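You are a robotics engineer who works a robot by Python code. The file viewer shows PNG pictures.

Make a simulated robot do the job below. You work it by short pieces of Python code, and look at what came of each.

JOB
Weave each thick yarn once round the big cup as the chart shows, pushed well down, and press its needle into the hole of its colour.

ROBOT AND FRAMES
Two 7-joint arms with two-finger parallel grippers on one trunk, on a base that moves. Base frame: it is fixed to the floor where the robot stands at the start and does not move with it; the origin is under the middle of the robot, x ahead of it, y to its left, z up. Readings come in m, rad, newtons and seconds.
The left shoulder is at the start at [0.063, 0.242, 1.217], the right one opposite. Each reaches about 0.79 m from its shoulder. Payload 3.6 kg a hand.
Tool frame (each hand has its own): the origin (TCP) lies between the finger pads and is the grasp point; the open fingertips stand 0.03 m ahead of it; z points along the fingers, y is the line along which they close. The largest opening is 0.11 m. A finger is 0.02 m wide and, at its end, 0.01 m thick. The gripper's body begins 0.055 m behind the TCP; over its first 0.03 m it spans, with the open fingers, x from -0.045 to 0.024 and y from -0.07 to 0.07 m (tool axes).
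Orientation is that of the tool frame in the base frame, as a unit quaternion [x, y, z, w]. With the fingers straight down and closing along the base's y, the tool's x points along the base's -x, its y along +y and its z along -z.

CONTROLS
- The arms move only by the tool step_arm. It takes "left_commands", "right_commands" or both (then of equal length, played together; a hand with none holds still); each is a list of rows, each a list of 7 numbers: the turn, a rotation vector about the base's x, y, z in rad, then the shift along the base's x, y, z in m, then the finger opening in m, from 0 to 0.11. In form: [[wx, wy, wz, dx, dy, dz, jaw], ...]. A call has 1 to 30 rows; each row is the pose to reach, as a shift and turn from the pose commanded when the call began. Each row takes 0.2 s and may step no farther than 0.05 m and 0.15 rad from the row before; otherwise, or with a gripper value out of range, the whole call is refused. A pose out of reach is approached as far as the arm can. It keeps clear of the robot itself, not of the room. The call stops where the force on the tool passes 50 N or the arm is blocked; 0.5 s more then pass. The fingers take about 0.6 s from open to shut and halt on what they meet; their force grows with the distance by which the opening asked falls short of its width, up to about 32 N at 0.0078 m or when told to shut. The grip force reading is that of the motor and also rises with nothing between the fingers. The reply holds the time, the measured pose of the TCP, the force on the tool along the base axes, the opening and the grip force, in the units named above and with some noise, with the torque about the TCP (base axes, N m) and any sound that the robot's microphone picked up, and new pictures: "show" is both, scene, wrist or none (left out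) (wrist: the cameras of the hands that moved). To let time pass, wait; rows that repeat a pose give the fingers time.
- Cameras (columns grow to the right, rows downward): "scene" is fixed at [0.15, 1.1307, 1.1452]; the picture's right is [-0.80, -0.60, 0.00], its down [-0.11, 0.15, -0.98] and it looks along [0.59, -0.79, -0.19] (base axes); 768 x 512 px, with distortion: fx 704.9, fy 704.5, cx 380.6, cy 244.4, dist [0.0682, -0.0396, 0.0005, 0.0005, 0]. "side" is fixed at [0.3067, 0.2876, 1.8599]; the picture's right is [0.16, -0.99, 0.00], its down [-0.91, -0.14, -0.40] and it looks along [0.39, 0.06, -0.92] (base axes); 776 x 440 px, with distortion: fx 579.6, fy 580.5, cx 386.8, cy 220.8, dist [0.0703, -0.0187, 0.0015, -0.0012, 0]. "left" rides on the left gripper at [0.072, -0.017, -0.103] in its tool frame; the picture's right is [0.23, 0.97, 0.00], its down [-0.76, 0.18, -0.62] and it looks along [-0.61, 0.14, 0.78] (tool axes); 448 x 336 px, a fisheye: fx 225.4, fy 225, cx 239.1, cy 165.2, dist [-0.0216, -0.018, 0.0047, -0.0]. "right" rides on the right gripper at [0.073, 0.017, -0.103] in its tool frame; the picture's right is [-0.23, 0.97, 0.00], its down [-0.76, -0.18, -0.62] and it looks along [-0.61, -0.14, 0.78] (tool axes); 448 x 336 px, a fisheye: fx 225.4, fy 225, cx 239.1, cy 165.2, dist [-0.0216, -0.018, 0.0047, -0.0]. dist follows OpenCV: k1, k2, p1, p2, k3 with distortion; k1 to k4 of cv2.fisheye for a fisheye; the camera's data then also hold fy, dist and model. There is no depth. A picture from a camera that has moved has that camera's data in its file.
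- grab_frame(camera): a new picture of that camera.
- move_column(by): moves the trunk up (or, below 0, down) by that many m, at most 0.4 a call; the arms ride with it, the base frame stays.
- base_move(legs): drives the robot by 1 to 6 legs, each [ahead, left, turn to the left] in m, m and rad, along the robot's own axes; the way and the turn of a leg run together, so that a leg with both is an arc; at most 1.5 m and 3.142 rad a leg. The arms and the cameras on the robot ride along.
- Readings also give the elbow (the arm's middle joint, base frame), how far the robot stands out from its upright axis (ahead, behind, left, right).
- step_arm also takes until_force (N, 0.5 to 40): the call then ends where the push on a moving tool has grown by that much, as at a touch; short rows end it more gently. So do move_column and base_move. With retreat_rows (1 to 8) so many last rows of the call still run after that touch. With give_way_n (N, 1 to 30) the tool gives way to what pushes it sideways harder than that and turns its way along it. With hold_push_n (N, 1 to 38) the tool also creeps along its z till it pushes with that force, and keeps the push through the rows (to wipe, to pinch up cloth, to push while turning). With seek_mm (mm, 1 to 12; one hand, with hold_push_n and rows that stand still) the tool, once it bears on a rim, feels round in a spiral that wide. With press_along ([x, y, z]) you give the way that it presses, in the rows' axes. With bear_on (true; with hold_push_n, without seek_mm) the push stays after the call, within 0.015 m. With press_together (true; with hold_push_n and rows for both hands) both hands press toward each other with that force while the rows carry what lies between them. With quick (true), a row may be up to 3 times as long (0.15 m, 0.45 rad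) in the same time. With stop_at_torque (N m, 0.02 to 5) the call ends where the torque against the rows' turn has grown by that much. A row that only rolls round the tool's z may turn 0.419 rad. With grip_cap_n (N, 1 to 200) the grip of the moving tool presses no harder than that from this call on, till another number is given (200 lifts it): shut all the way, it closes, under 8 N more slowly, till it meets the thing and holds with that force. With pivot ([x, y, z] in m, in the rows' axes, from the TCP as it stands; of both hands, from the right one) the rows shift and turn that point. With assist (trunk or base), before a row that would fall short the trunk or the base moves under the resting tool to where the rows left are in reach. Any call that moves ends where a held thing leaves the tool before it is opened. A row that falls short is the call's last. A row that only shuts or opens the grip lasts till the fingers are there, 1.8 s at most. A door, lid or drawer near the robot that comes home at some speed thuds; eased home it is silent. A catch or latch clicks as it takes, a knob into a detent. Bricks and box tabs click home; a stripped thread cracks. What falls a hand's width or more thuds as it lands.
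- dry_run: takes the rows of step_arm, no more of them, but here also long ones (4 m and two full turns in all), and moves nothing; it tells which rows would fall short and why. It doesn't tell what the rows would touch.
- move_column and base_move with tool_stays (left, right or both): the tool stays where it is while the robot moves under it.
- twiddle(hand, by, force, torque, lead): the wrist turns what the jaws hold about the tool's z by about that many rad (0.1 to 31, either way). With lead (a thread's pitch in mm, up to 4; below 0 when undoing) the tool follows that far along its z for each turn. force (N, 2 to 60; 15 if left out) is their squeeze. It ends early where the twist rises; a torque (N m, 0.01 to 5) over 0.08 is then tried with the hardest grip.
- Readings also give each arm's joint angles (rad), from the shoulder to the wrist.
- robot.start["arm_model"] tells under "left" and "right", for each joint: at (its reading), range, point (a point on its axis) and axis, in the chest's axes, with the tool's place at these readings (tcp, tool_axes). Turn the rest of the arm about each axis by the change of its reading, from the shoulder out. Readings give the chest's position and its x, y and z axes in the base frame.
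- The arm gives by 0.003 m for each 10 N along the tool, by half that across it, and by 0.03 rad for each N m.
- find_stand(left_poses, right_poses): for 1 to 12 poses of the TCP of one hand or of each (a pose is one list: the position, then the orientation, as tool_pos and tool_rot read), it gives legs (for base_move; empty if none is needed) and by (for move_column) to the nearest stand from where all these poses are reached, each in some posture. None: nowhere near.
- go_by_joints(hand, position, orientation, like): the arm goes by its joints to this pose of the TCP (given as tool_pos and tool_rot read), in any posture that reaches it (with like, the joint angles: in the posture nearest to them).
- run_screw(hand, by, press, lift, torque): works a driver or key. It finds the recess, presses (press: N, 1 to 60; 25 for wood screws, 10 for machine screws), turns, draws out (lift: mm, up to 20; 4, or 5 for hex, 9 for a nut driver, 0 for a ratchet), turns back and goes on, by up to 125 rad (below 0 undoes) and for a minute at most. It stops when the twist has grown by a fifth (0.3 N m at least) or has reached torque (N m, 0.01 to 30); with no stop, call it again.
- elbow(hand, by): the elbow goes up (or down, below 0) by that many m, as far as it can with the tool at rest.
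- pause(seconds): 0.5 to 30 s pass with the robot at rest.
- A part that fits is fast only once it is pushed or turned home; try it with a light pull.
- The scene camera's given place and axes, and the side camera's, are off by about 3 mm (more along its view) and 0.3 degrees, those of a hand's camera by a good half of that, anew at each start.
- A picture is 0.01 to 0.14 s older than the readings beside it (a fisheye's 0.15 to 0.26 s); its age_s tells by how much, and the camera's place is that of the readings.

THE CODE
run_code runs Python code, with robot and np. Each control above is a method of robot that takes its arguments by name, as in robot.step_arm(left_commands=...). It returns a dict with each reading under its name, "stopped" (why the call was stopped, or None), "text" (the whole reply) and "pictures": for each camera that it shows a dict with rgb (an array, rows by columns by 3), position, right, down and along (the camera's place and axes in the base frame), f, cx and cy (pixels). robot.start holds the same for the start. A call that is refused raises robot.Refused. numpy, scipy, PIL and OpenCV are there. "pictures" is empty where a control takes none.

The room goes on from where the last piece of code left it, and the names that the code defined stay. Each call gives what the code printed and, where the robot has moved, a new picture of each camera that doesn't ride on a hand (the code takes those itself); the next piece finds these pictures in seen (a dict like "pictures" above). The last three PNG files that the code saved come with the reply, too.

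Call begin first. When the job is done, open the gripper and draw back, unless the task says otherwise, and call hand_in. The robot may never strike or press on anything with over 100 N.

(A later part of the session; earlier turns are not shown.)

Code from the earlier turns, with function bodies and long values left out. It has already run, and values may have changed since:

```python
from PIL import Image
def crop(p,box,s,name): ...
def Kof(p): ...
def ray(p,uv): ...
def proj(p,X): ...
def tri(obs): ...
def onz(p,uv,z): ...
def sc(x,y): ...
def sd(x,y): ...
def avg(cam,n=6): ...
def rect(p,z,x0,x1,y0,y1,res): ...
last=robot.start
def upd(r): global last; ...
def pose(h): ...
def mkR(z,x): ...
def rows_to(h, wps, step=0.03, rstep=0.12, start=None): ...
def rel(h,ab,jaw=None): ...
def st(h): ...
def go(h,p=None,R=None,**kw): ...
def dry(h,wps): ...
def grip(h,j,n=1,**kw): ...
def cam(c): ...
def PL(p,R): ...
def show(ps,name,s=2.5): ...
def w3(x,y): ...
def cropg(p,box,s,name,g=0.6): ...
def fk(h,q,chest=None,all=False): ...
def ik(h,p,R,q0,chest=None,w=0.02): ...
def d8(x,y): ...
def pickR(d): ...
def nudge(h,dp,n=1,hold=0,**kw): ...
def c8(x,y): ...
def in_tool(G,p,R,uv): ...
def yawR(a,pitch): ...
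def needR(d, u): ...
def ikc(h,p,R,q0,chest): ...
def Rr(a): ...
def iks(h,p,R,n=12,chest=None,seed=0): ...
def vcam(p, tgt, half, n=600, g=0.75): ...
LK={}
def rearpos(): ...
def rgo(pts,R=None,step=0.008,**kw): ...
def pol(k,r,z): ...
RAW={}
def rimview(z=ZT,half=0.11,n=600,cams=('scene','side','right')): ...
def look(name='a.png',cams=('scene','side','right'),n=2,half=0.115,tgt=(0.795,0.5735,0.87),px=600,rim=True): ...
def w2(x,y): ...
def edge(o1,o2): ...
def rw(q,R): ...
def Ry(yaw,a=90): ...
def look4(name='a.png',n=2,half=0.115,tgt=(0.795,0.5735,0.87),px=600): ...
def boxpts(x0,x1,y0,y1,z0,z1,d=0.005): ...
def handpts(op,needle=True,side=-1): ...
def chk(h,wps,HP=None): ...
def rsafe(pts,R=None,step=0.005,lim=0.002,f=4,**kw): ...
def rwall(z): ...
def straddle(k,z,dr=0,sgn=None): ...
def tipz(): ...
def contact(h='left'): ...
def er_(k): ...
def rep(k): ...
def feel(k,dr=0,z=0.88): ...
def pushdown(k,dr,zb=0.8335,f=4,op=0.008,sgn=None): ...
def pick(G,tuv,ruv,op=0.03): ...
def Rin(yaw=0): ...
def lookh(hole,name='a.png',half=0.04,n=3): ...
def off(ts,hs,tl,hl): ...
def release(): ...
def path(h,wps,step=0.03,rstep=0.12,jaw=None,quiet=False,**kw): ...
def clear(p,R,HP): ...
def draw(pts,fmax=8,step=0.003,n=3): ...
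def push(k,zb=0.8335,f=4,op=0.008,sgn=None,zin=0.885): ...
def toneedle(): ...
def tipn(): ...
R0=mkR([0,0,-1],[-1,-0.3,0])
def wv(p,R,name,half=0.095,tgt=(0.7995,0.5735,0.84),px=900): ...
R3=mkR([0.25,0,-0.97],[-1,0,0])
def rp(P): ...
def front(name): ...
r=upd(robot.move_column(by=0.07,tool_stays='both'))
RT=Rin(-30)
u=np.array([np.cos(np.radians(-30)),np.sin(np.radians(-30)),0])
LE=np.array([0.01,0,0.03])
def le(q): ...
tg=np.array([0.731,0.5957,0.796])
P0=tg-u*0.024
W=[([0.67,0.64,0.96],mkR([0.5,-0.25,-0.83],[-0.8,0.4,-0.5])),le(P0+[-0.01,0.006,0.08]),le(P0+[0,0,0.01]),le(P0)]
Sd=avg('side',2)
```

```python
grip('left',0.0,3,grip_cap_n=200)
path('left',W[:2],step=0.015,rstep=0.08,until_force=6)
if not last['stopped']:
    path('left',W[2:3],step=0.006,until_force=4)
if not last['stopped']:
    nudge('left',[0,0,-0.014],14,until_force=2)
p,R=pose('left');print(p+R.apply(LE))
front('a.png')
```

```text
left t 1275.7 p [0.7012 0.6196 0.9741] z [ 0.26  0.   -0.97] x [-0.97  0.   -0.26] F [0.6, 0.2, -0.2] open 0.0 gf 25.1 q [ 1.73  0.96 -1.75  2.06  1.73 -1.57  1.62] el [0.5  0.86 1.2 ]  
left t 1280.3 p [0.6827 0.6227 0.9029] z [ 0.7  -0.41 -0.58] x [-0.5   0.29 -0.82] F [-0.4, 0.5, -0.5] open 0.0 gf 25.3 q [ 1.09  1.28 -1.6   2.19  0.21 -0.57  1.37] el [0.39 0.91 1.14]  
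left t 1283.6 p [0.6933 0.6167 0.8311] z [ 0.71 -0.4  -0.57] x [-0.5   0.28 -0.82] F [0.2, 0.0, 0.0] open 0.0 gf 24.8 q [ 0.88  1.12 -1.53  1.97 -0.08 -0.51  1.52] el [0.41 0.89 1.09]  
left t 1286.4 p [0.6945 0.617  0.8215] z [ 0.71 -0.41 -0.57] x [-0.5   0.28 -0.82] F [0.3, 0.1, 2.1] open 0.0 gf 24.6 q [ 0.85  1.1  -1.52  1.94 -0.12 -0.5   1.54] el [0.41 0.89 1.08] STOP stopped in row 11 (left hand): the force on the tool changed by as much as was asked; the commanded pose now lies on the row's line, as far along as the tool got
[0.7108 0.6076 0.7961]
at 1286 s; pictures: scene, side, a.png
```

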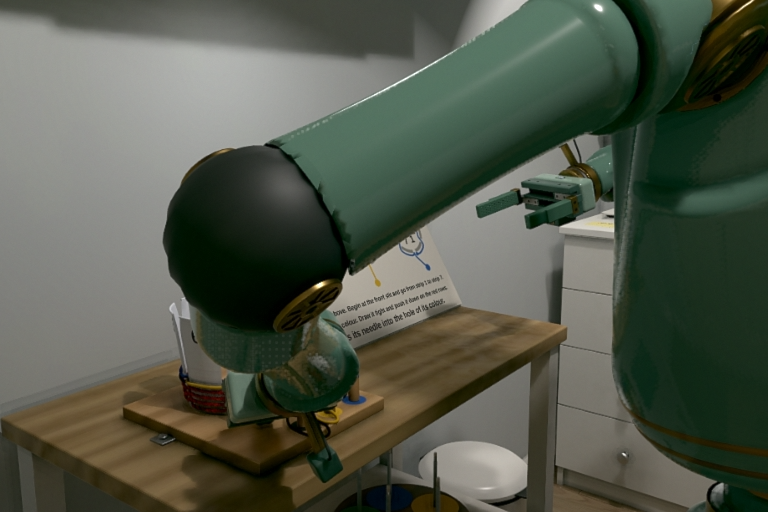

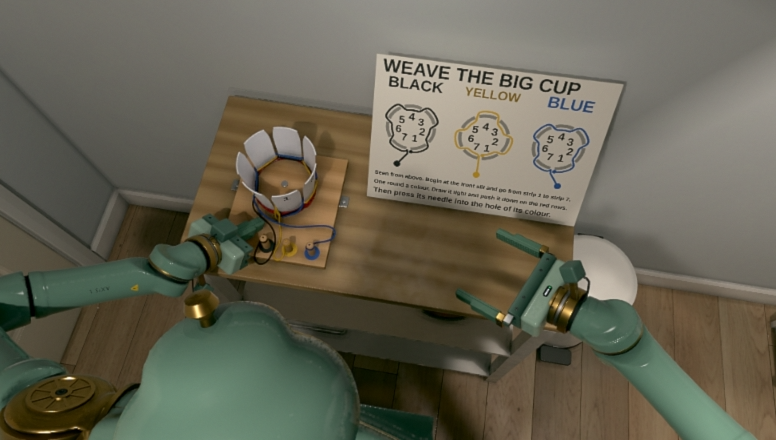

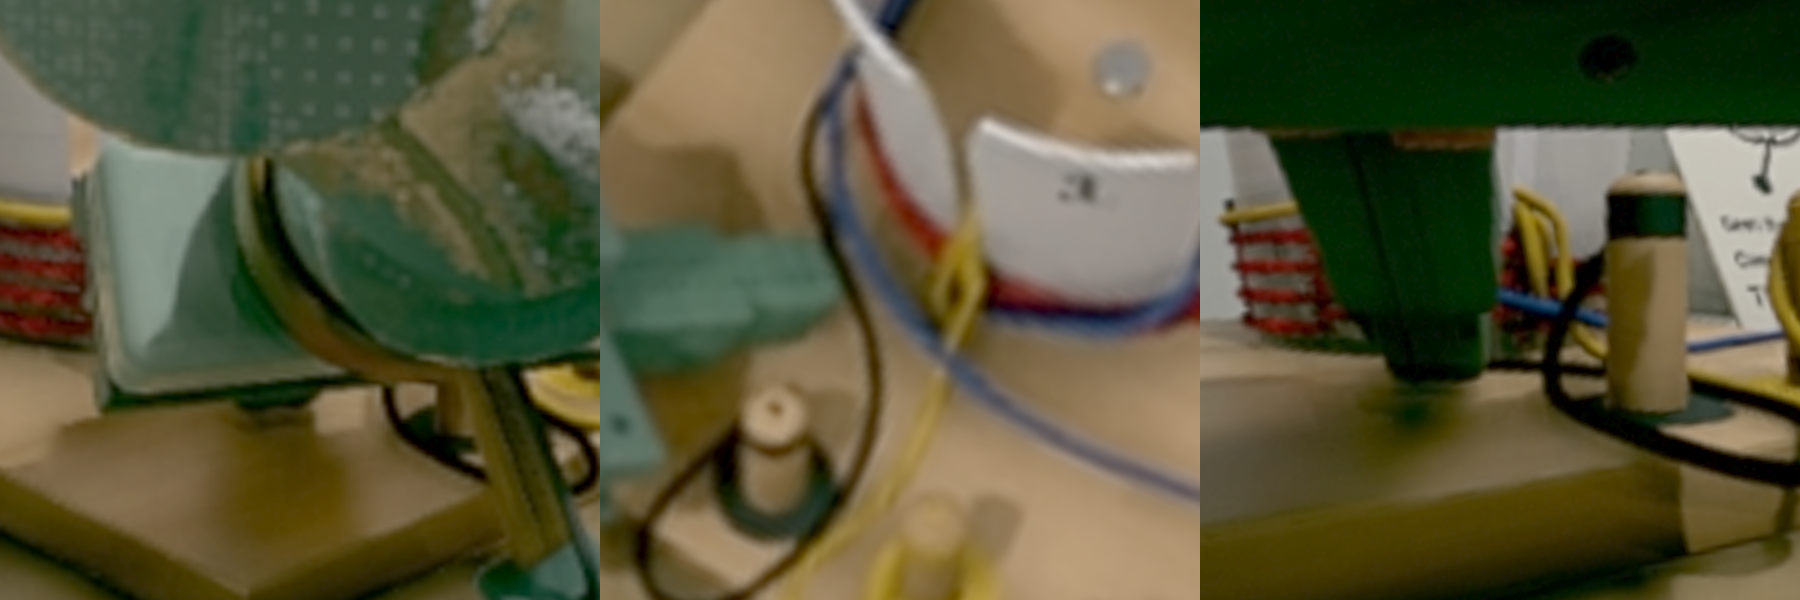

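```python
Fz=robot.pause(seconds=0.5)['left_ft_force'][2]
nudge('left',[0,0,max(Fz,0)*0.0003+0.0005],1)
nudge('left',u*0.019,16,until_force=2.5)
p,R=pose('left');print(p+R.apply(LE))
front('a.png')
```

```text
left t 1287.5 p [0.6937 0.6175 0.8216] z [ 0.71 -0.41 -0.58] x [-0.5   0.29 -0.82] F [-0.5, -0.1, 0.8] open 0.0 gf 25.0 q [ 0.85  1.11 -1.52  1.95 -0.12 -0.5   1.53] el [0.41 0.89 1.08]  
left t 1291.2 p [0.7115 0.606  0.8233] z [ 0.71 -0.4  -0.58] x [-0.5   0.29 -0.82] F [0.7, 0.1, 0.1] open 0.0 gf 25.0 q [ 0.9   1.06 -1.54  1.9  -0.05 -0.5   1.49] el [0.42 0.88 1.08]  
[0.7278 0.5967 0.7978]
at 1291 s; pictures: scene, side, a.png
```

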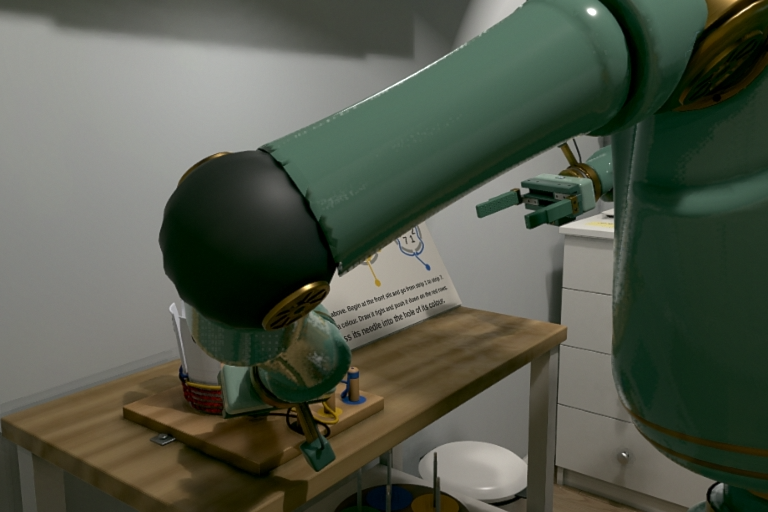

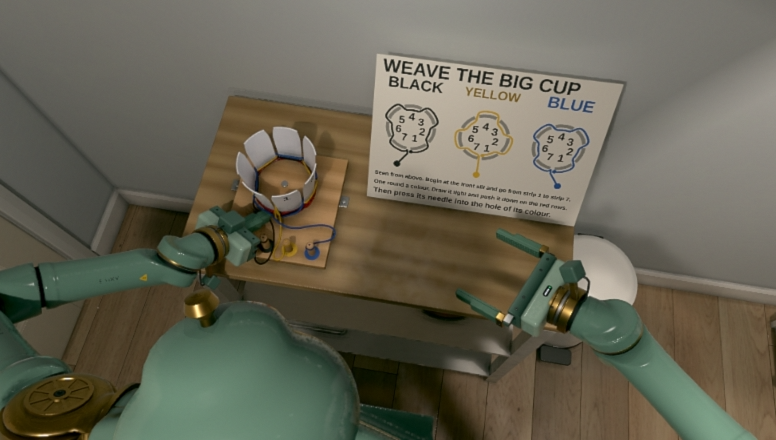

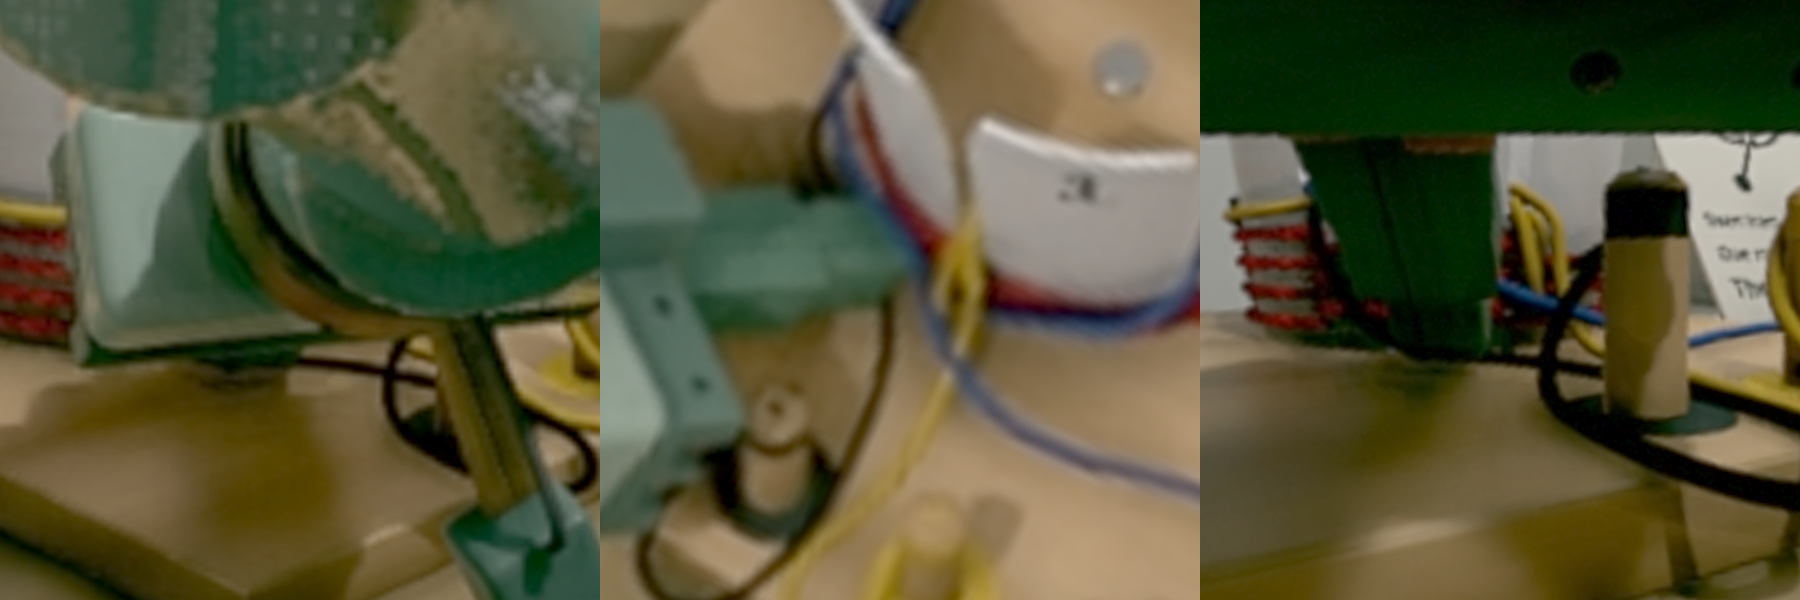

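```python
nudge('left',u*0.004+[0,0,-0.001],5,until_force=2.5)
p,R=pose('left');print(p+R.apply(LE))
nudge('left',[0,0,0.002],1)
nudge('left',-u*0.025+[0,0,0.012],6,until_force=4)
path('left',[le(P0+[-0.01,0.006,0.08]),([0.67,0.64,0.96],mkR([0.5,-0.25,-0.83],[-0.8,0.4,-0.5]))],step=0.015,rstep=0.08)
path('left',[([0.70,0.62,0.975],R3)],step=0.02,rstep=0.1,jaw=0.09)
front('a.png')
```

```text
left t 1292.5 p [0.7112 0.6073 0.8227] z [ 0.71 -0.4  -0.58] x [-0.5   0.28 -0.82] F [-1.7, -0.1, 1.3] open 0.0 gf 25.0 q [ 0.9   1.06 -1.53  1.9  -0.05 -0.5   1.49] el [0.42 0.88 1.08] STOP stopped in row 4 (left hand): the force on the tool changed by as much as was asked; the commanded pose now lies on the row's line, as far along as the tool got
[0.7275 0.598  0.7972]
left t 1292.9 p [0.713  0.6066 0.8236] z [ 0.71 -0.41 -0.58] x [-0.5   0.29 -0.82] F [-0.5, 0.1, -0.6] open 0.0 gf 25.0 q [ 0.9   1.06 -1.54  1.9  -0.04 -0.5   1.49] el [0.42 0.88 1.08]  
left t 1294.5 p [0.6892 0.6184 0.8368] z [ 0.71 -0.4  -0.58] x [-0.5   0.28 -0.82] F [0.0, 0.1, 0.4] open 0.0 gf 24.8 q [ 0.87  1.14 -1.52  2.   -0.06 -0.52  1.5 ] el [0.4  0.89 1.1 ]  
left t 1297.1 p [0.6697 0.6405 0.9605] z [ 0.5  -0.25 -0.83] x [-0.74  0.38 -0.56] F [-0.4, 0.2, -1.0] open 0.0 gf 25.3 q [ 1.45  1.3  -1.63  2.3   1.21 -1.06  1.01] el [0.4  0.92 1.18]  
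left t 1298.7 p [0.701  0.6184 0.9733] z [ 0.25 -0.   -0.97] x [-0.97 -0.   -0.25] F [0.3, 0.3, -0.2] open 0.0895 gf 0.1 q [ 1.7   0.96 -1.72  2.06  1.73 -1.58  1.62] el [0.5  0.86 1.2 ]
at 1299 s; pictures: scene, side, a.png
```

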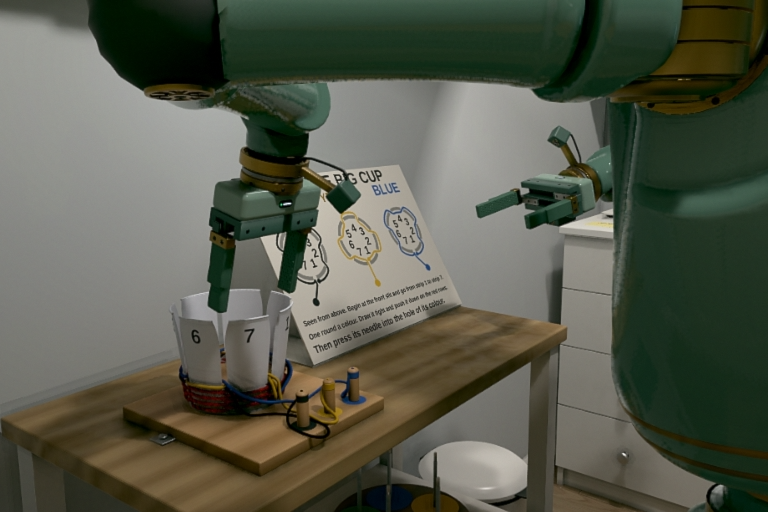

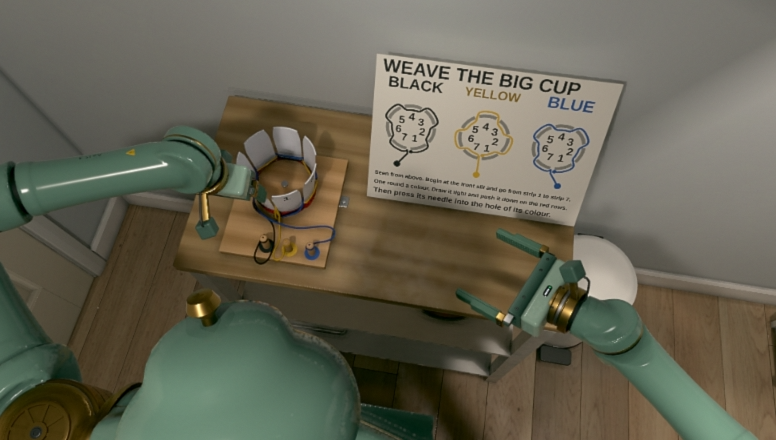

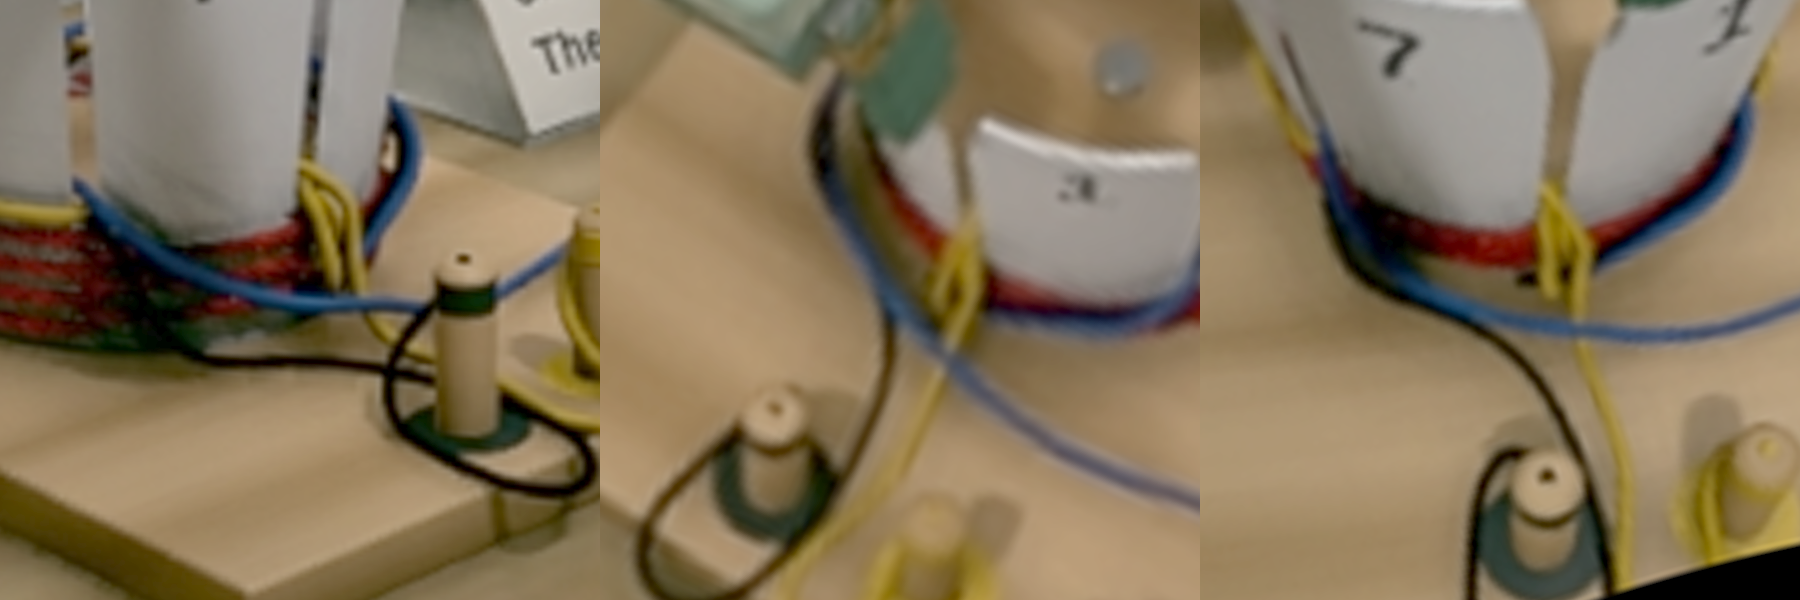

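```python
import cv2
def slitviews(G,ks,half=0.022,px=300):
    out=[]
    for k in ks:
        V=vcam(G,pol(k,rwall(0.835),0.835),half,px,0.7);im=np.ascontiguousarray(V['rgb']).copy()
        for z,col in ((0.824,(255,255,255)),(0.834,(0,255,0)),(0.844,(255,0,255))):
            for dk in (-0.17,0.17):
                a=np.array(proj(V,pol(k+dk,rwall(z),z))).ravel()[:2];b=np.array(proj(V,pol(k+dk*1.5,rwall(z),z))).ravel()[:2]
                cv2.line(im,tuple(int(t) for t in a),tuple(int(t) for t in b),col,1)
        cv2.putText(im,str(k),(8,24),cv2.FONT_HERSHEY_SIMPLEX,0.8,(255,0,0),2);out.append(im)
    return out
Sc=avg('scene',8)
path('left',[([0.735,0.575,0.97],mkR([0.3,0,-0.95],[-1,0,0]))],step=0.015,rstep=0.1,jaw=0.105)
G1=avg('left',5)
R4=mkR([0,-0.35,-0.94],[0,1,0])
W=[([0.76,0.60,0.99],mkR([0,0,-1],[-0.7,0.7,0])),([0.79,0.63,0.975],R4)]
c=chk('left',W,handpts(0.105,False));dry('left',W)
Image.fromarray(np.hstack(slitviews(G1,(2,3,4,5))+slitviews(Sc,(6,7)))).save('a.png')
```

```text
left t 1299.9 p [0.7355 0.5757 0.9719] z [ 0.3   0.   -0.95] x [-0.95  0.   -0.3 ] F [0.3, -0.8, -0.2] open 0.1055 gf 0.0 q [ 1.68  0.79 -1.71  1.94  1.68 -1.57  1.67] el [0.54 0.82 1.19]  
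clearance cup,table,chart,wall,shelf [0.0287 0.1458 0.1725 0.1515 0.2195]
6 every row is in reach
at 1300 s; pictures: scene, side, a.png
```

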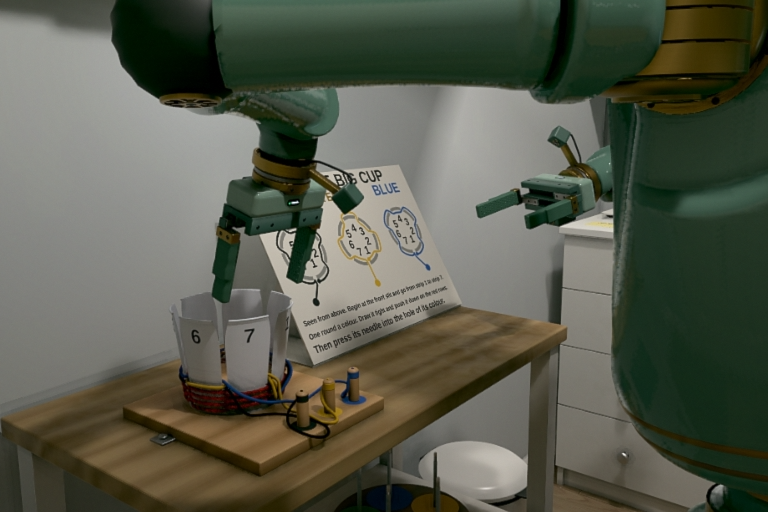

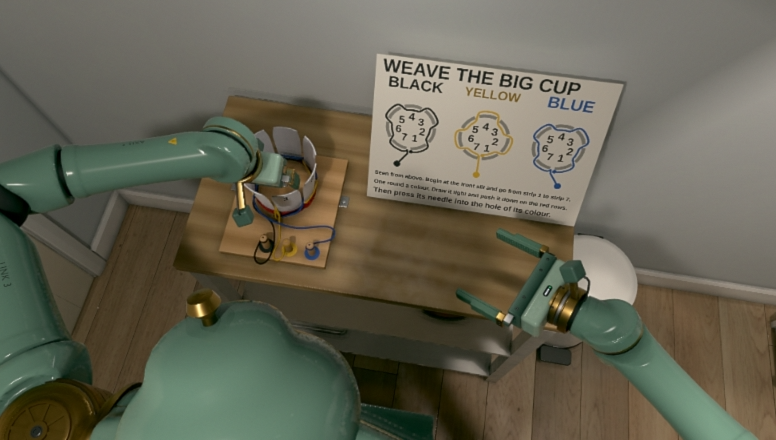

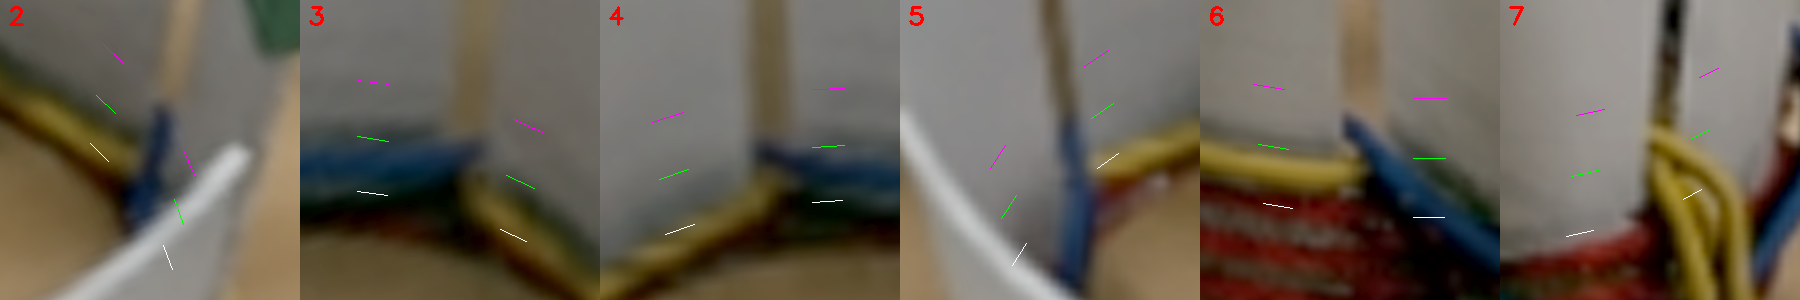

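```python
path('left',W,step=0.015,rstep=0.1,until_force=8)
G2=avg('left',5)
V=vcam(G2,(0.7995,0.5735,0.84),0.10,900,0.7)
sv=slitviews(G2,(1,2,5),px=300)
Image.fromarray(np.hstack([V['rgb'],np.vstack(sv)])).save('a.png')
```

```text
left t 1304.0 p [0.789  0.6312 0.9731] z [-0.   -0.35 -0.93] x [ 0.    0.93 -0.35] F [0.5, 0.5, -0.7] open 0.1055 gf 0.0 q [ 1.44  0.79 -1.3   1.36  2.2  -1.71 -0.52] el [0.53 0.83 1.15]
at 1304 s; pictures: scene, side, a.png
```

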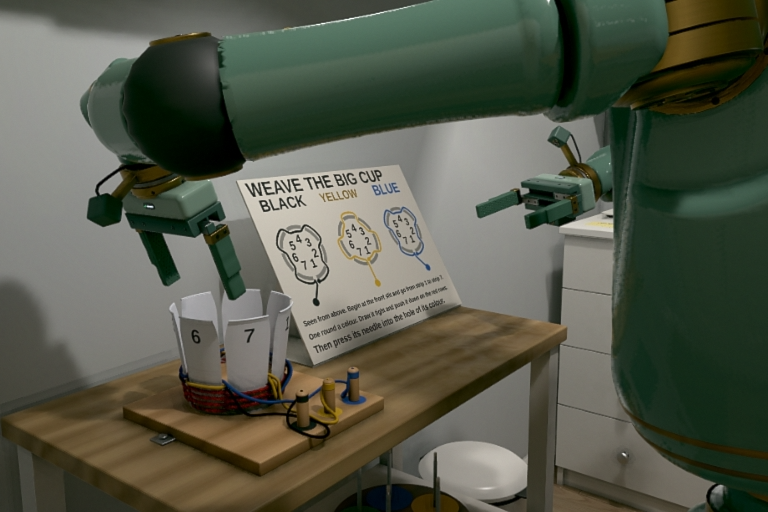

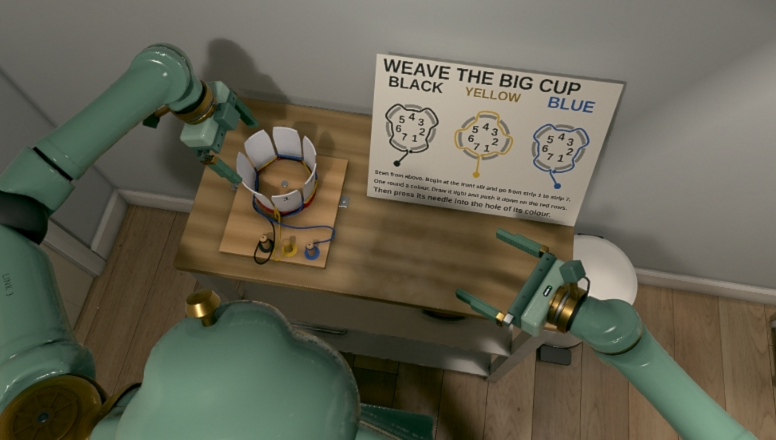

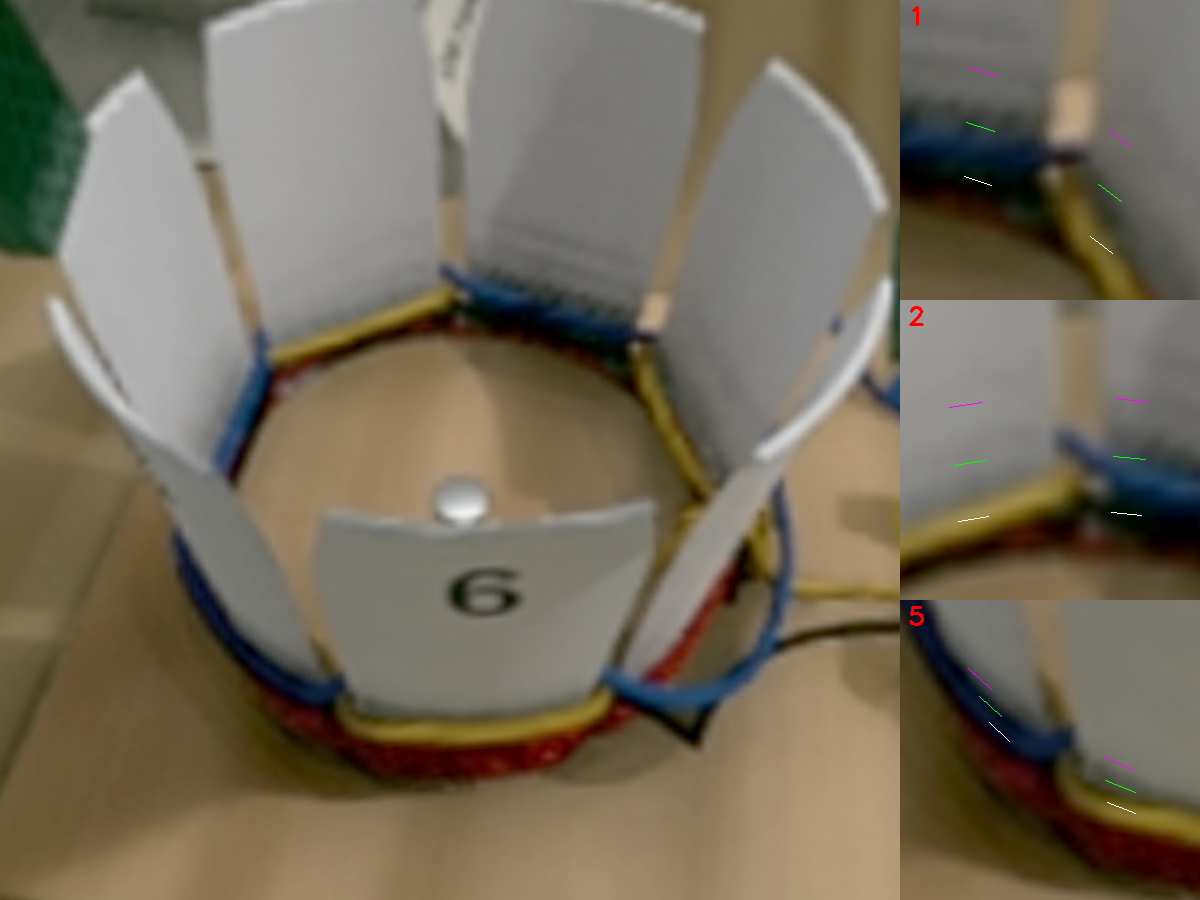

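```python
W=[([0.76,0.60,1.0],mkR([0,0,-1],[-0.7,0.7,0])),([0.66,0.58,1.02],R0)]
c=chk('left',W,handpts(0.105,False));dry('left',W)
path('left',W,step=0.02,rstep=0.1,jaw=0.105)
r=upd(robot.base_move(legs=[[-0.18,0,0]]));print(r['stopped'],r['robot x, y, heading'])
upd(robot.pause(seconds=5));st('left');st('right')
look('a.png',cams=('scene','side'),rim=False,half=0.15,tgt=(0.75,0.55,0.84),px=850,n=6)
```

```text
clearance cup,table,chart,wall,shelf [0.0293 0.1473 0.2078 0.153  0.19  ]
6 every row is in reach
left t 1308.4 p [0.66   0.5805 1.0218] z [-0.  0. -1.] x [-0.96 -0.29  0.  ] F [0.0, 0.5, 0.4] open 0.1055 gf 0.1 q [ 1.96  0.82 -1.86  2.03  2.2  -1.69  1.98] el [0.52 0.83 1.25]  
None [0.0439, 0.3801, -0.002]
left t 1315.2 p [0.4761 0.5828 1.0212] z [-0.  0. -1.] x [-0.96 -0.29  0.  ] F [0.9, -0.5, 0.5] open 0.1055 gf 0.1 q [ 1.96  0.82 -1.86  2.03  2.2  -1.69  1.98] el [0.34 0.83 1.26]  
right t 1315.2 p [0.4357 0.1694 1.0005] z [ 0.42  0.87 -0.25] x [0.11 0.23 0.97] F [0.6, 0.4, 0.2] open 0.1099 gf 0.0 q [ 0.02  1.35 -0.35  2.22 -0.74  0.44 -1.62] el [ 0.13 -0.16  1.12]
at 1315 s; pictures: scene, side, a.png
```

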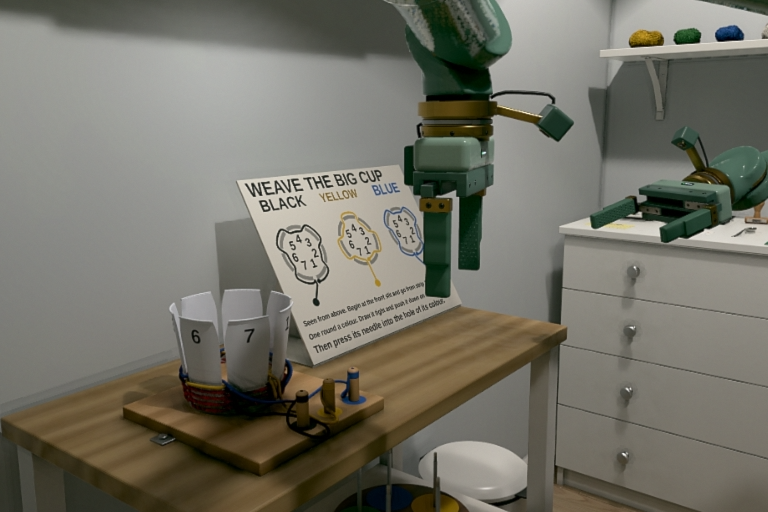

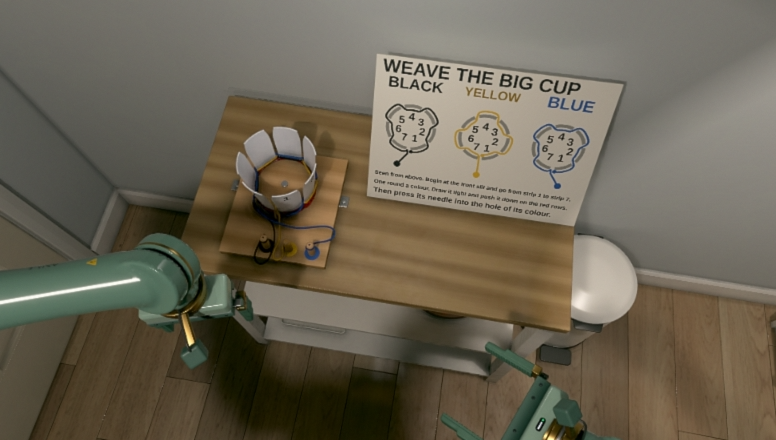

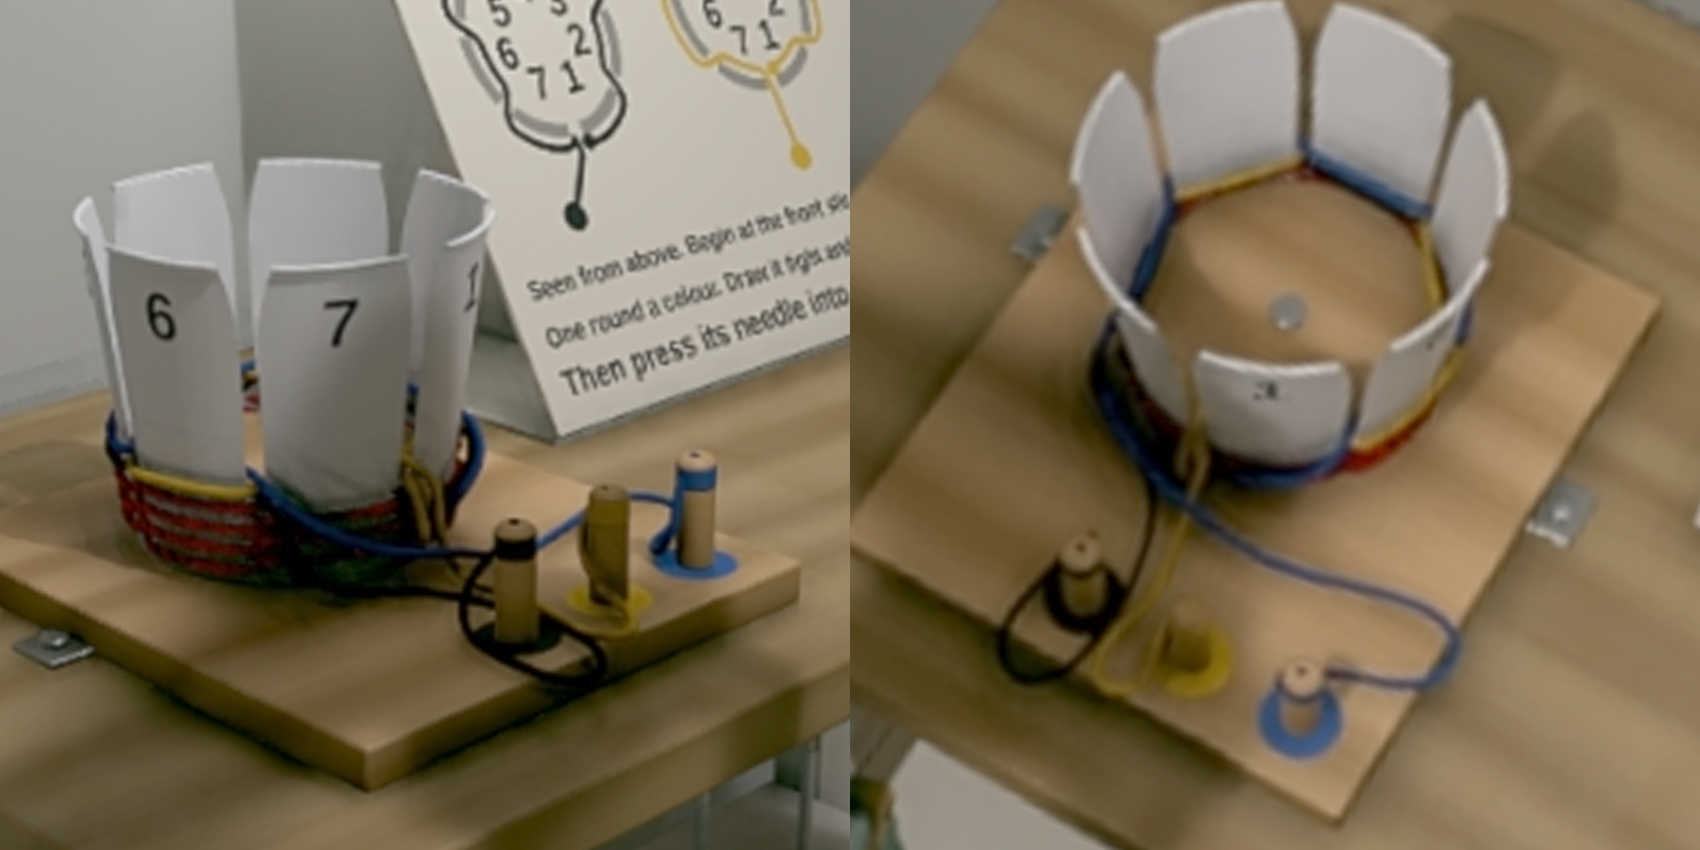

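Request:
hand_in()

```text
Handed in.
```

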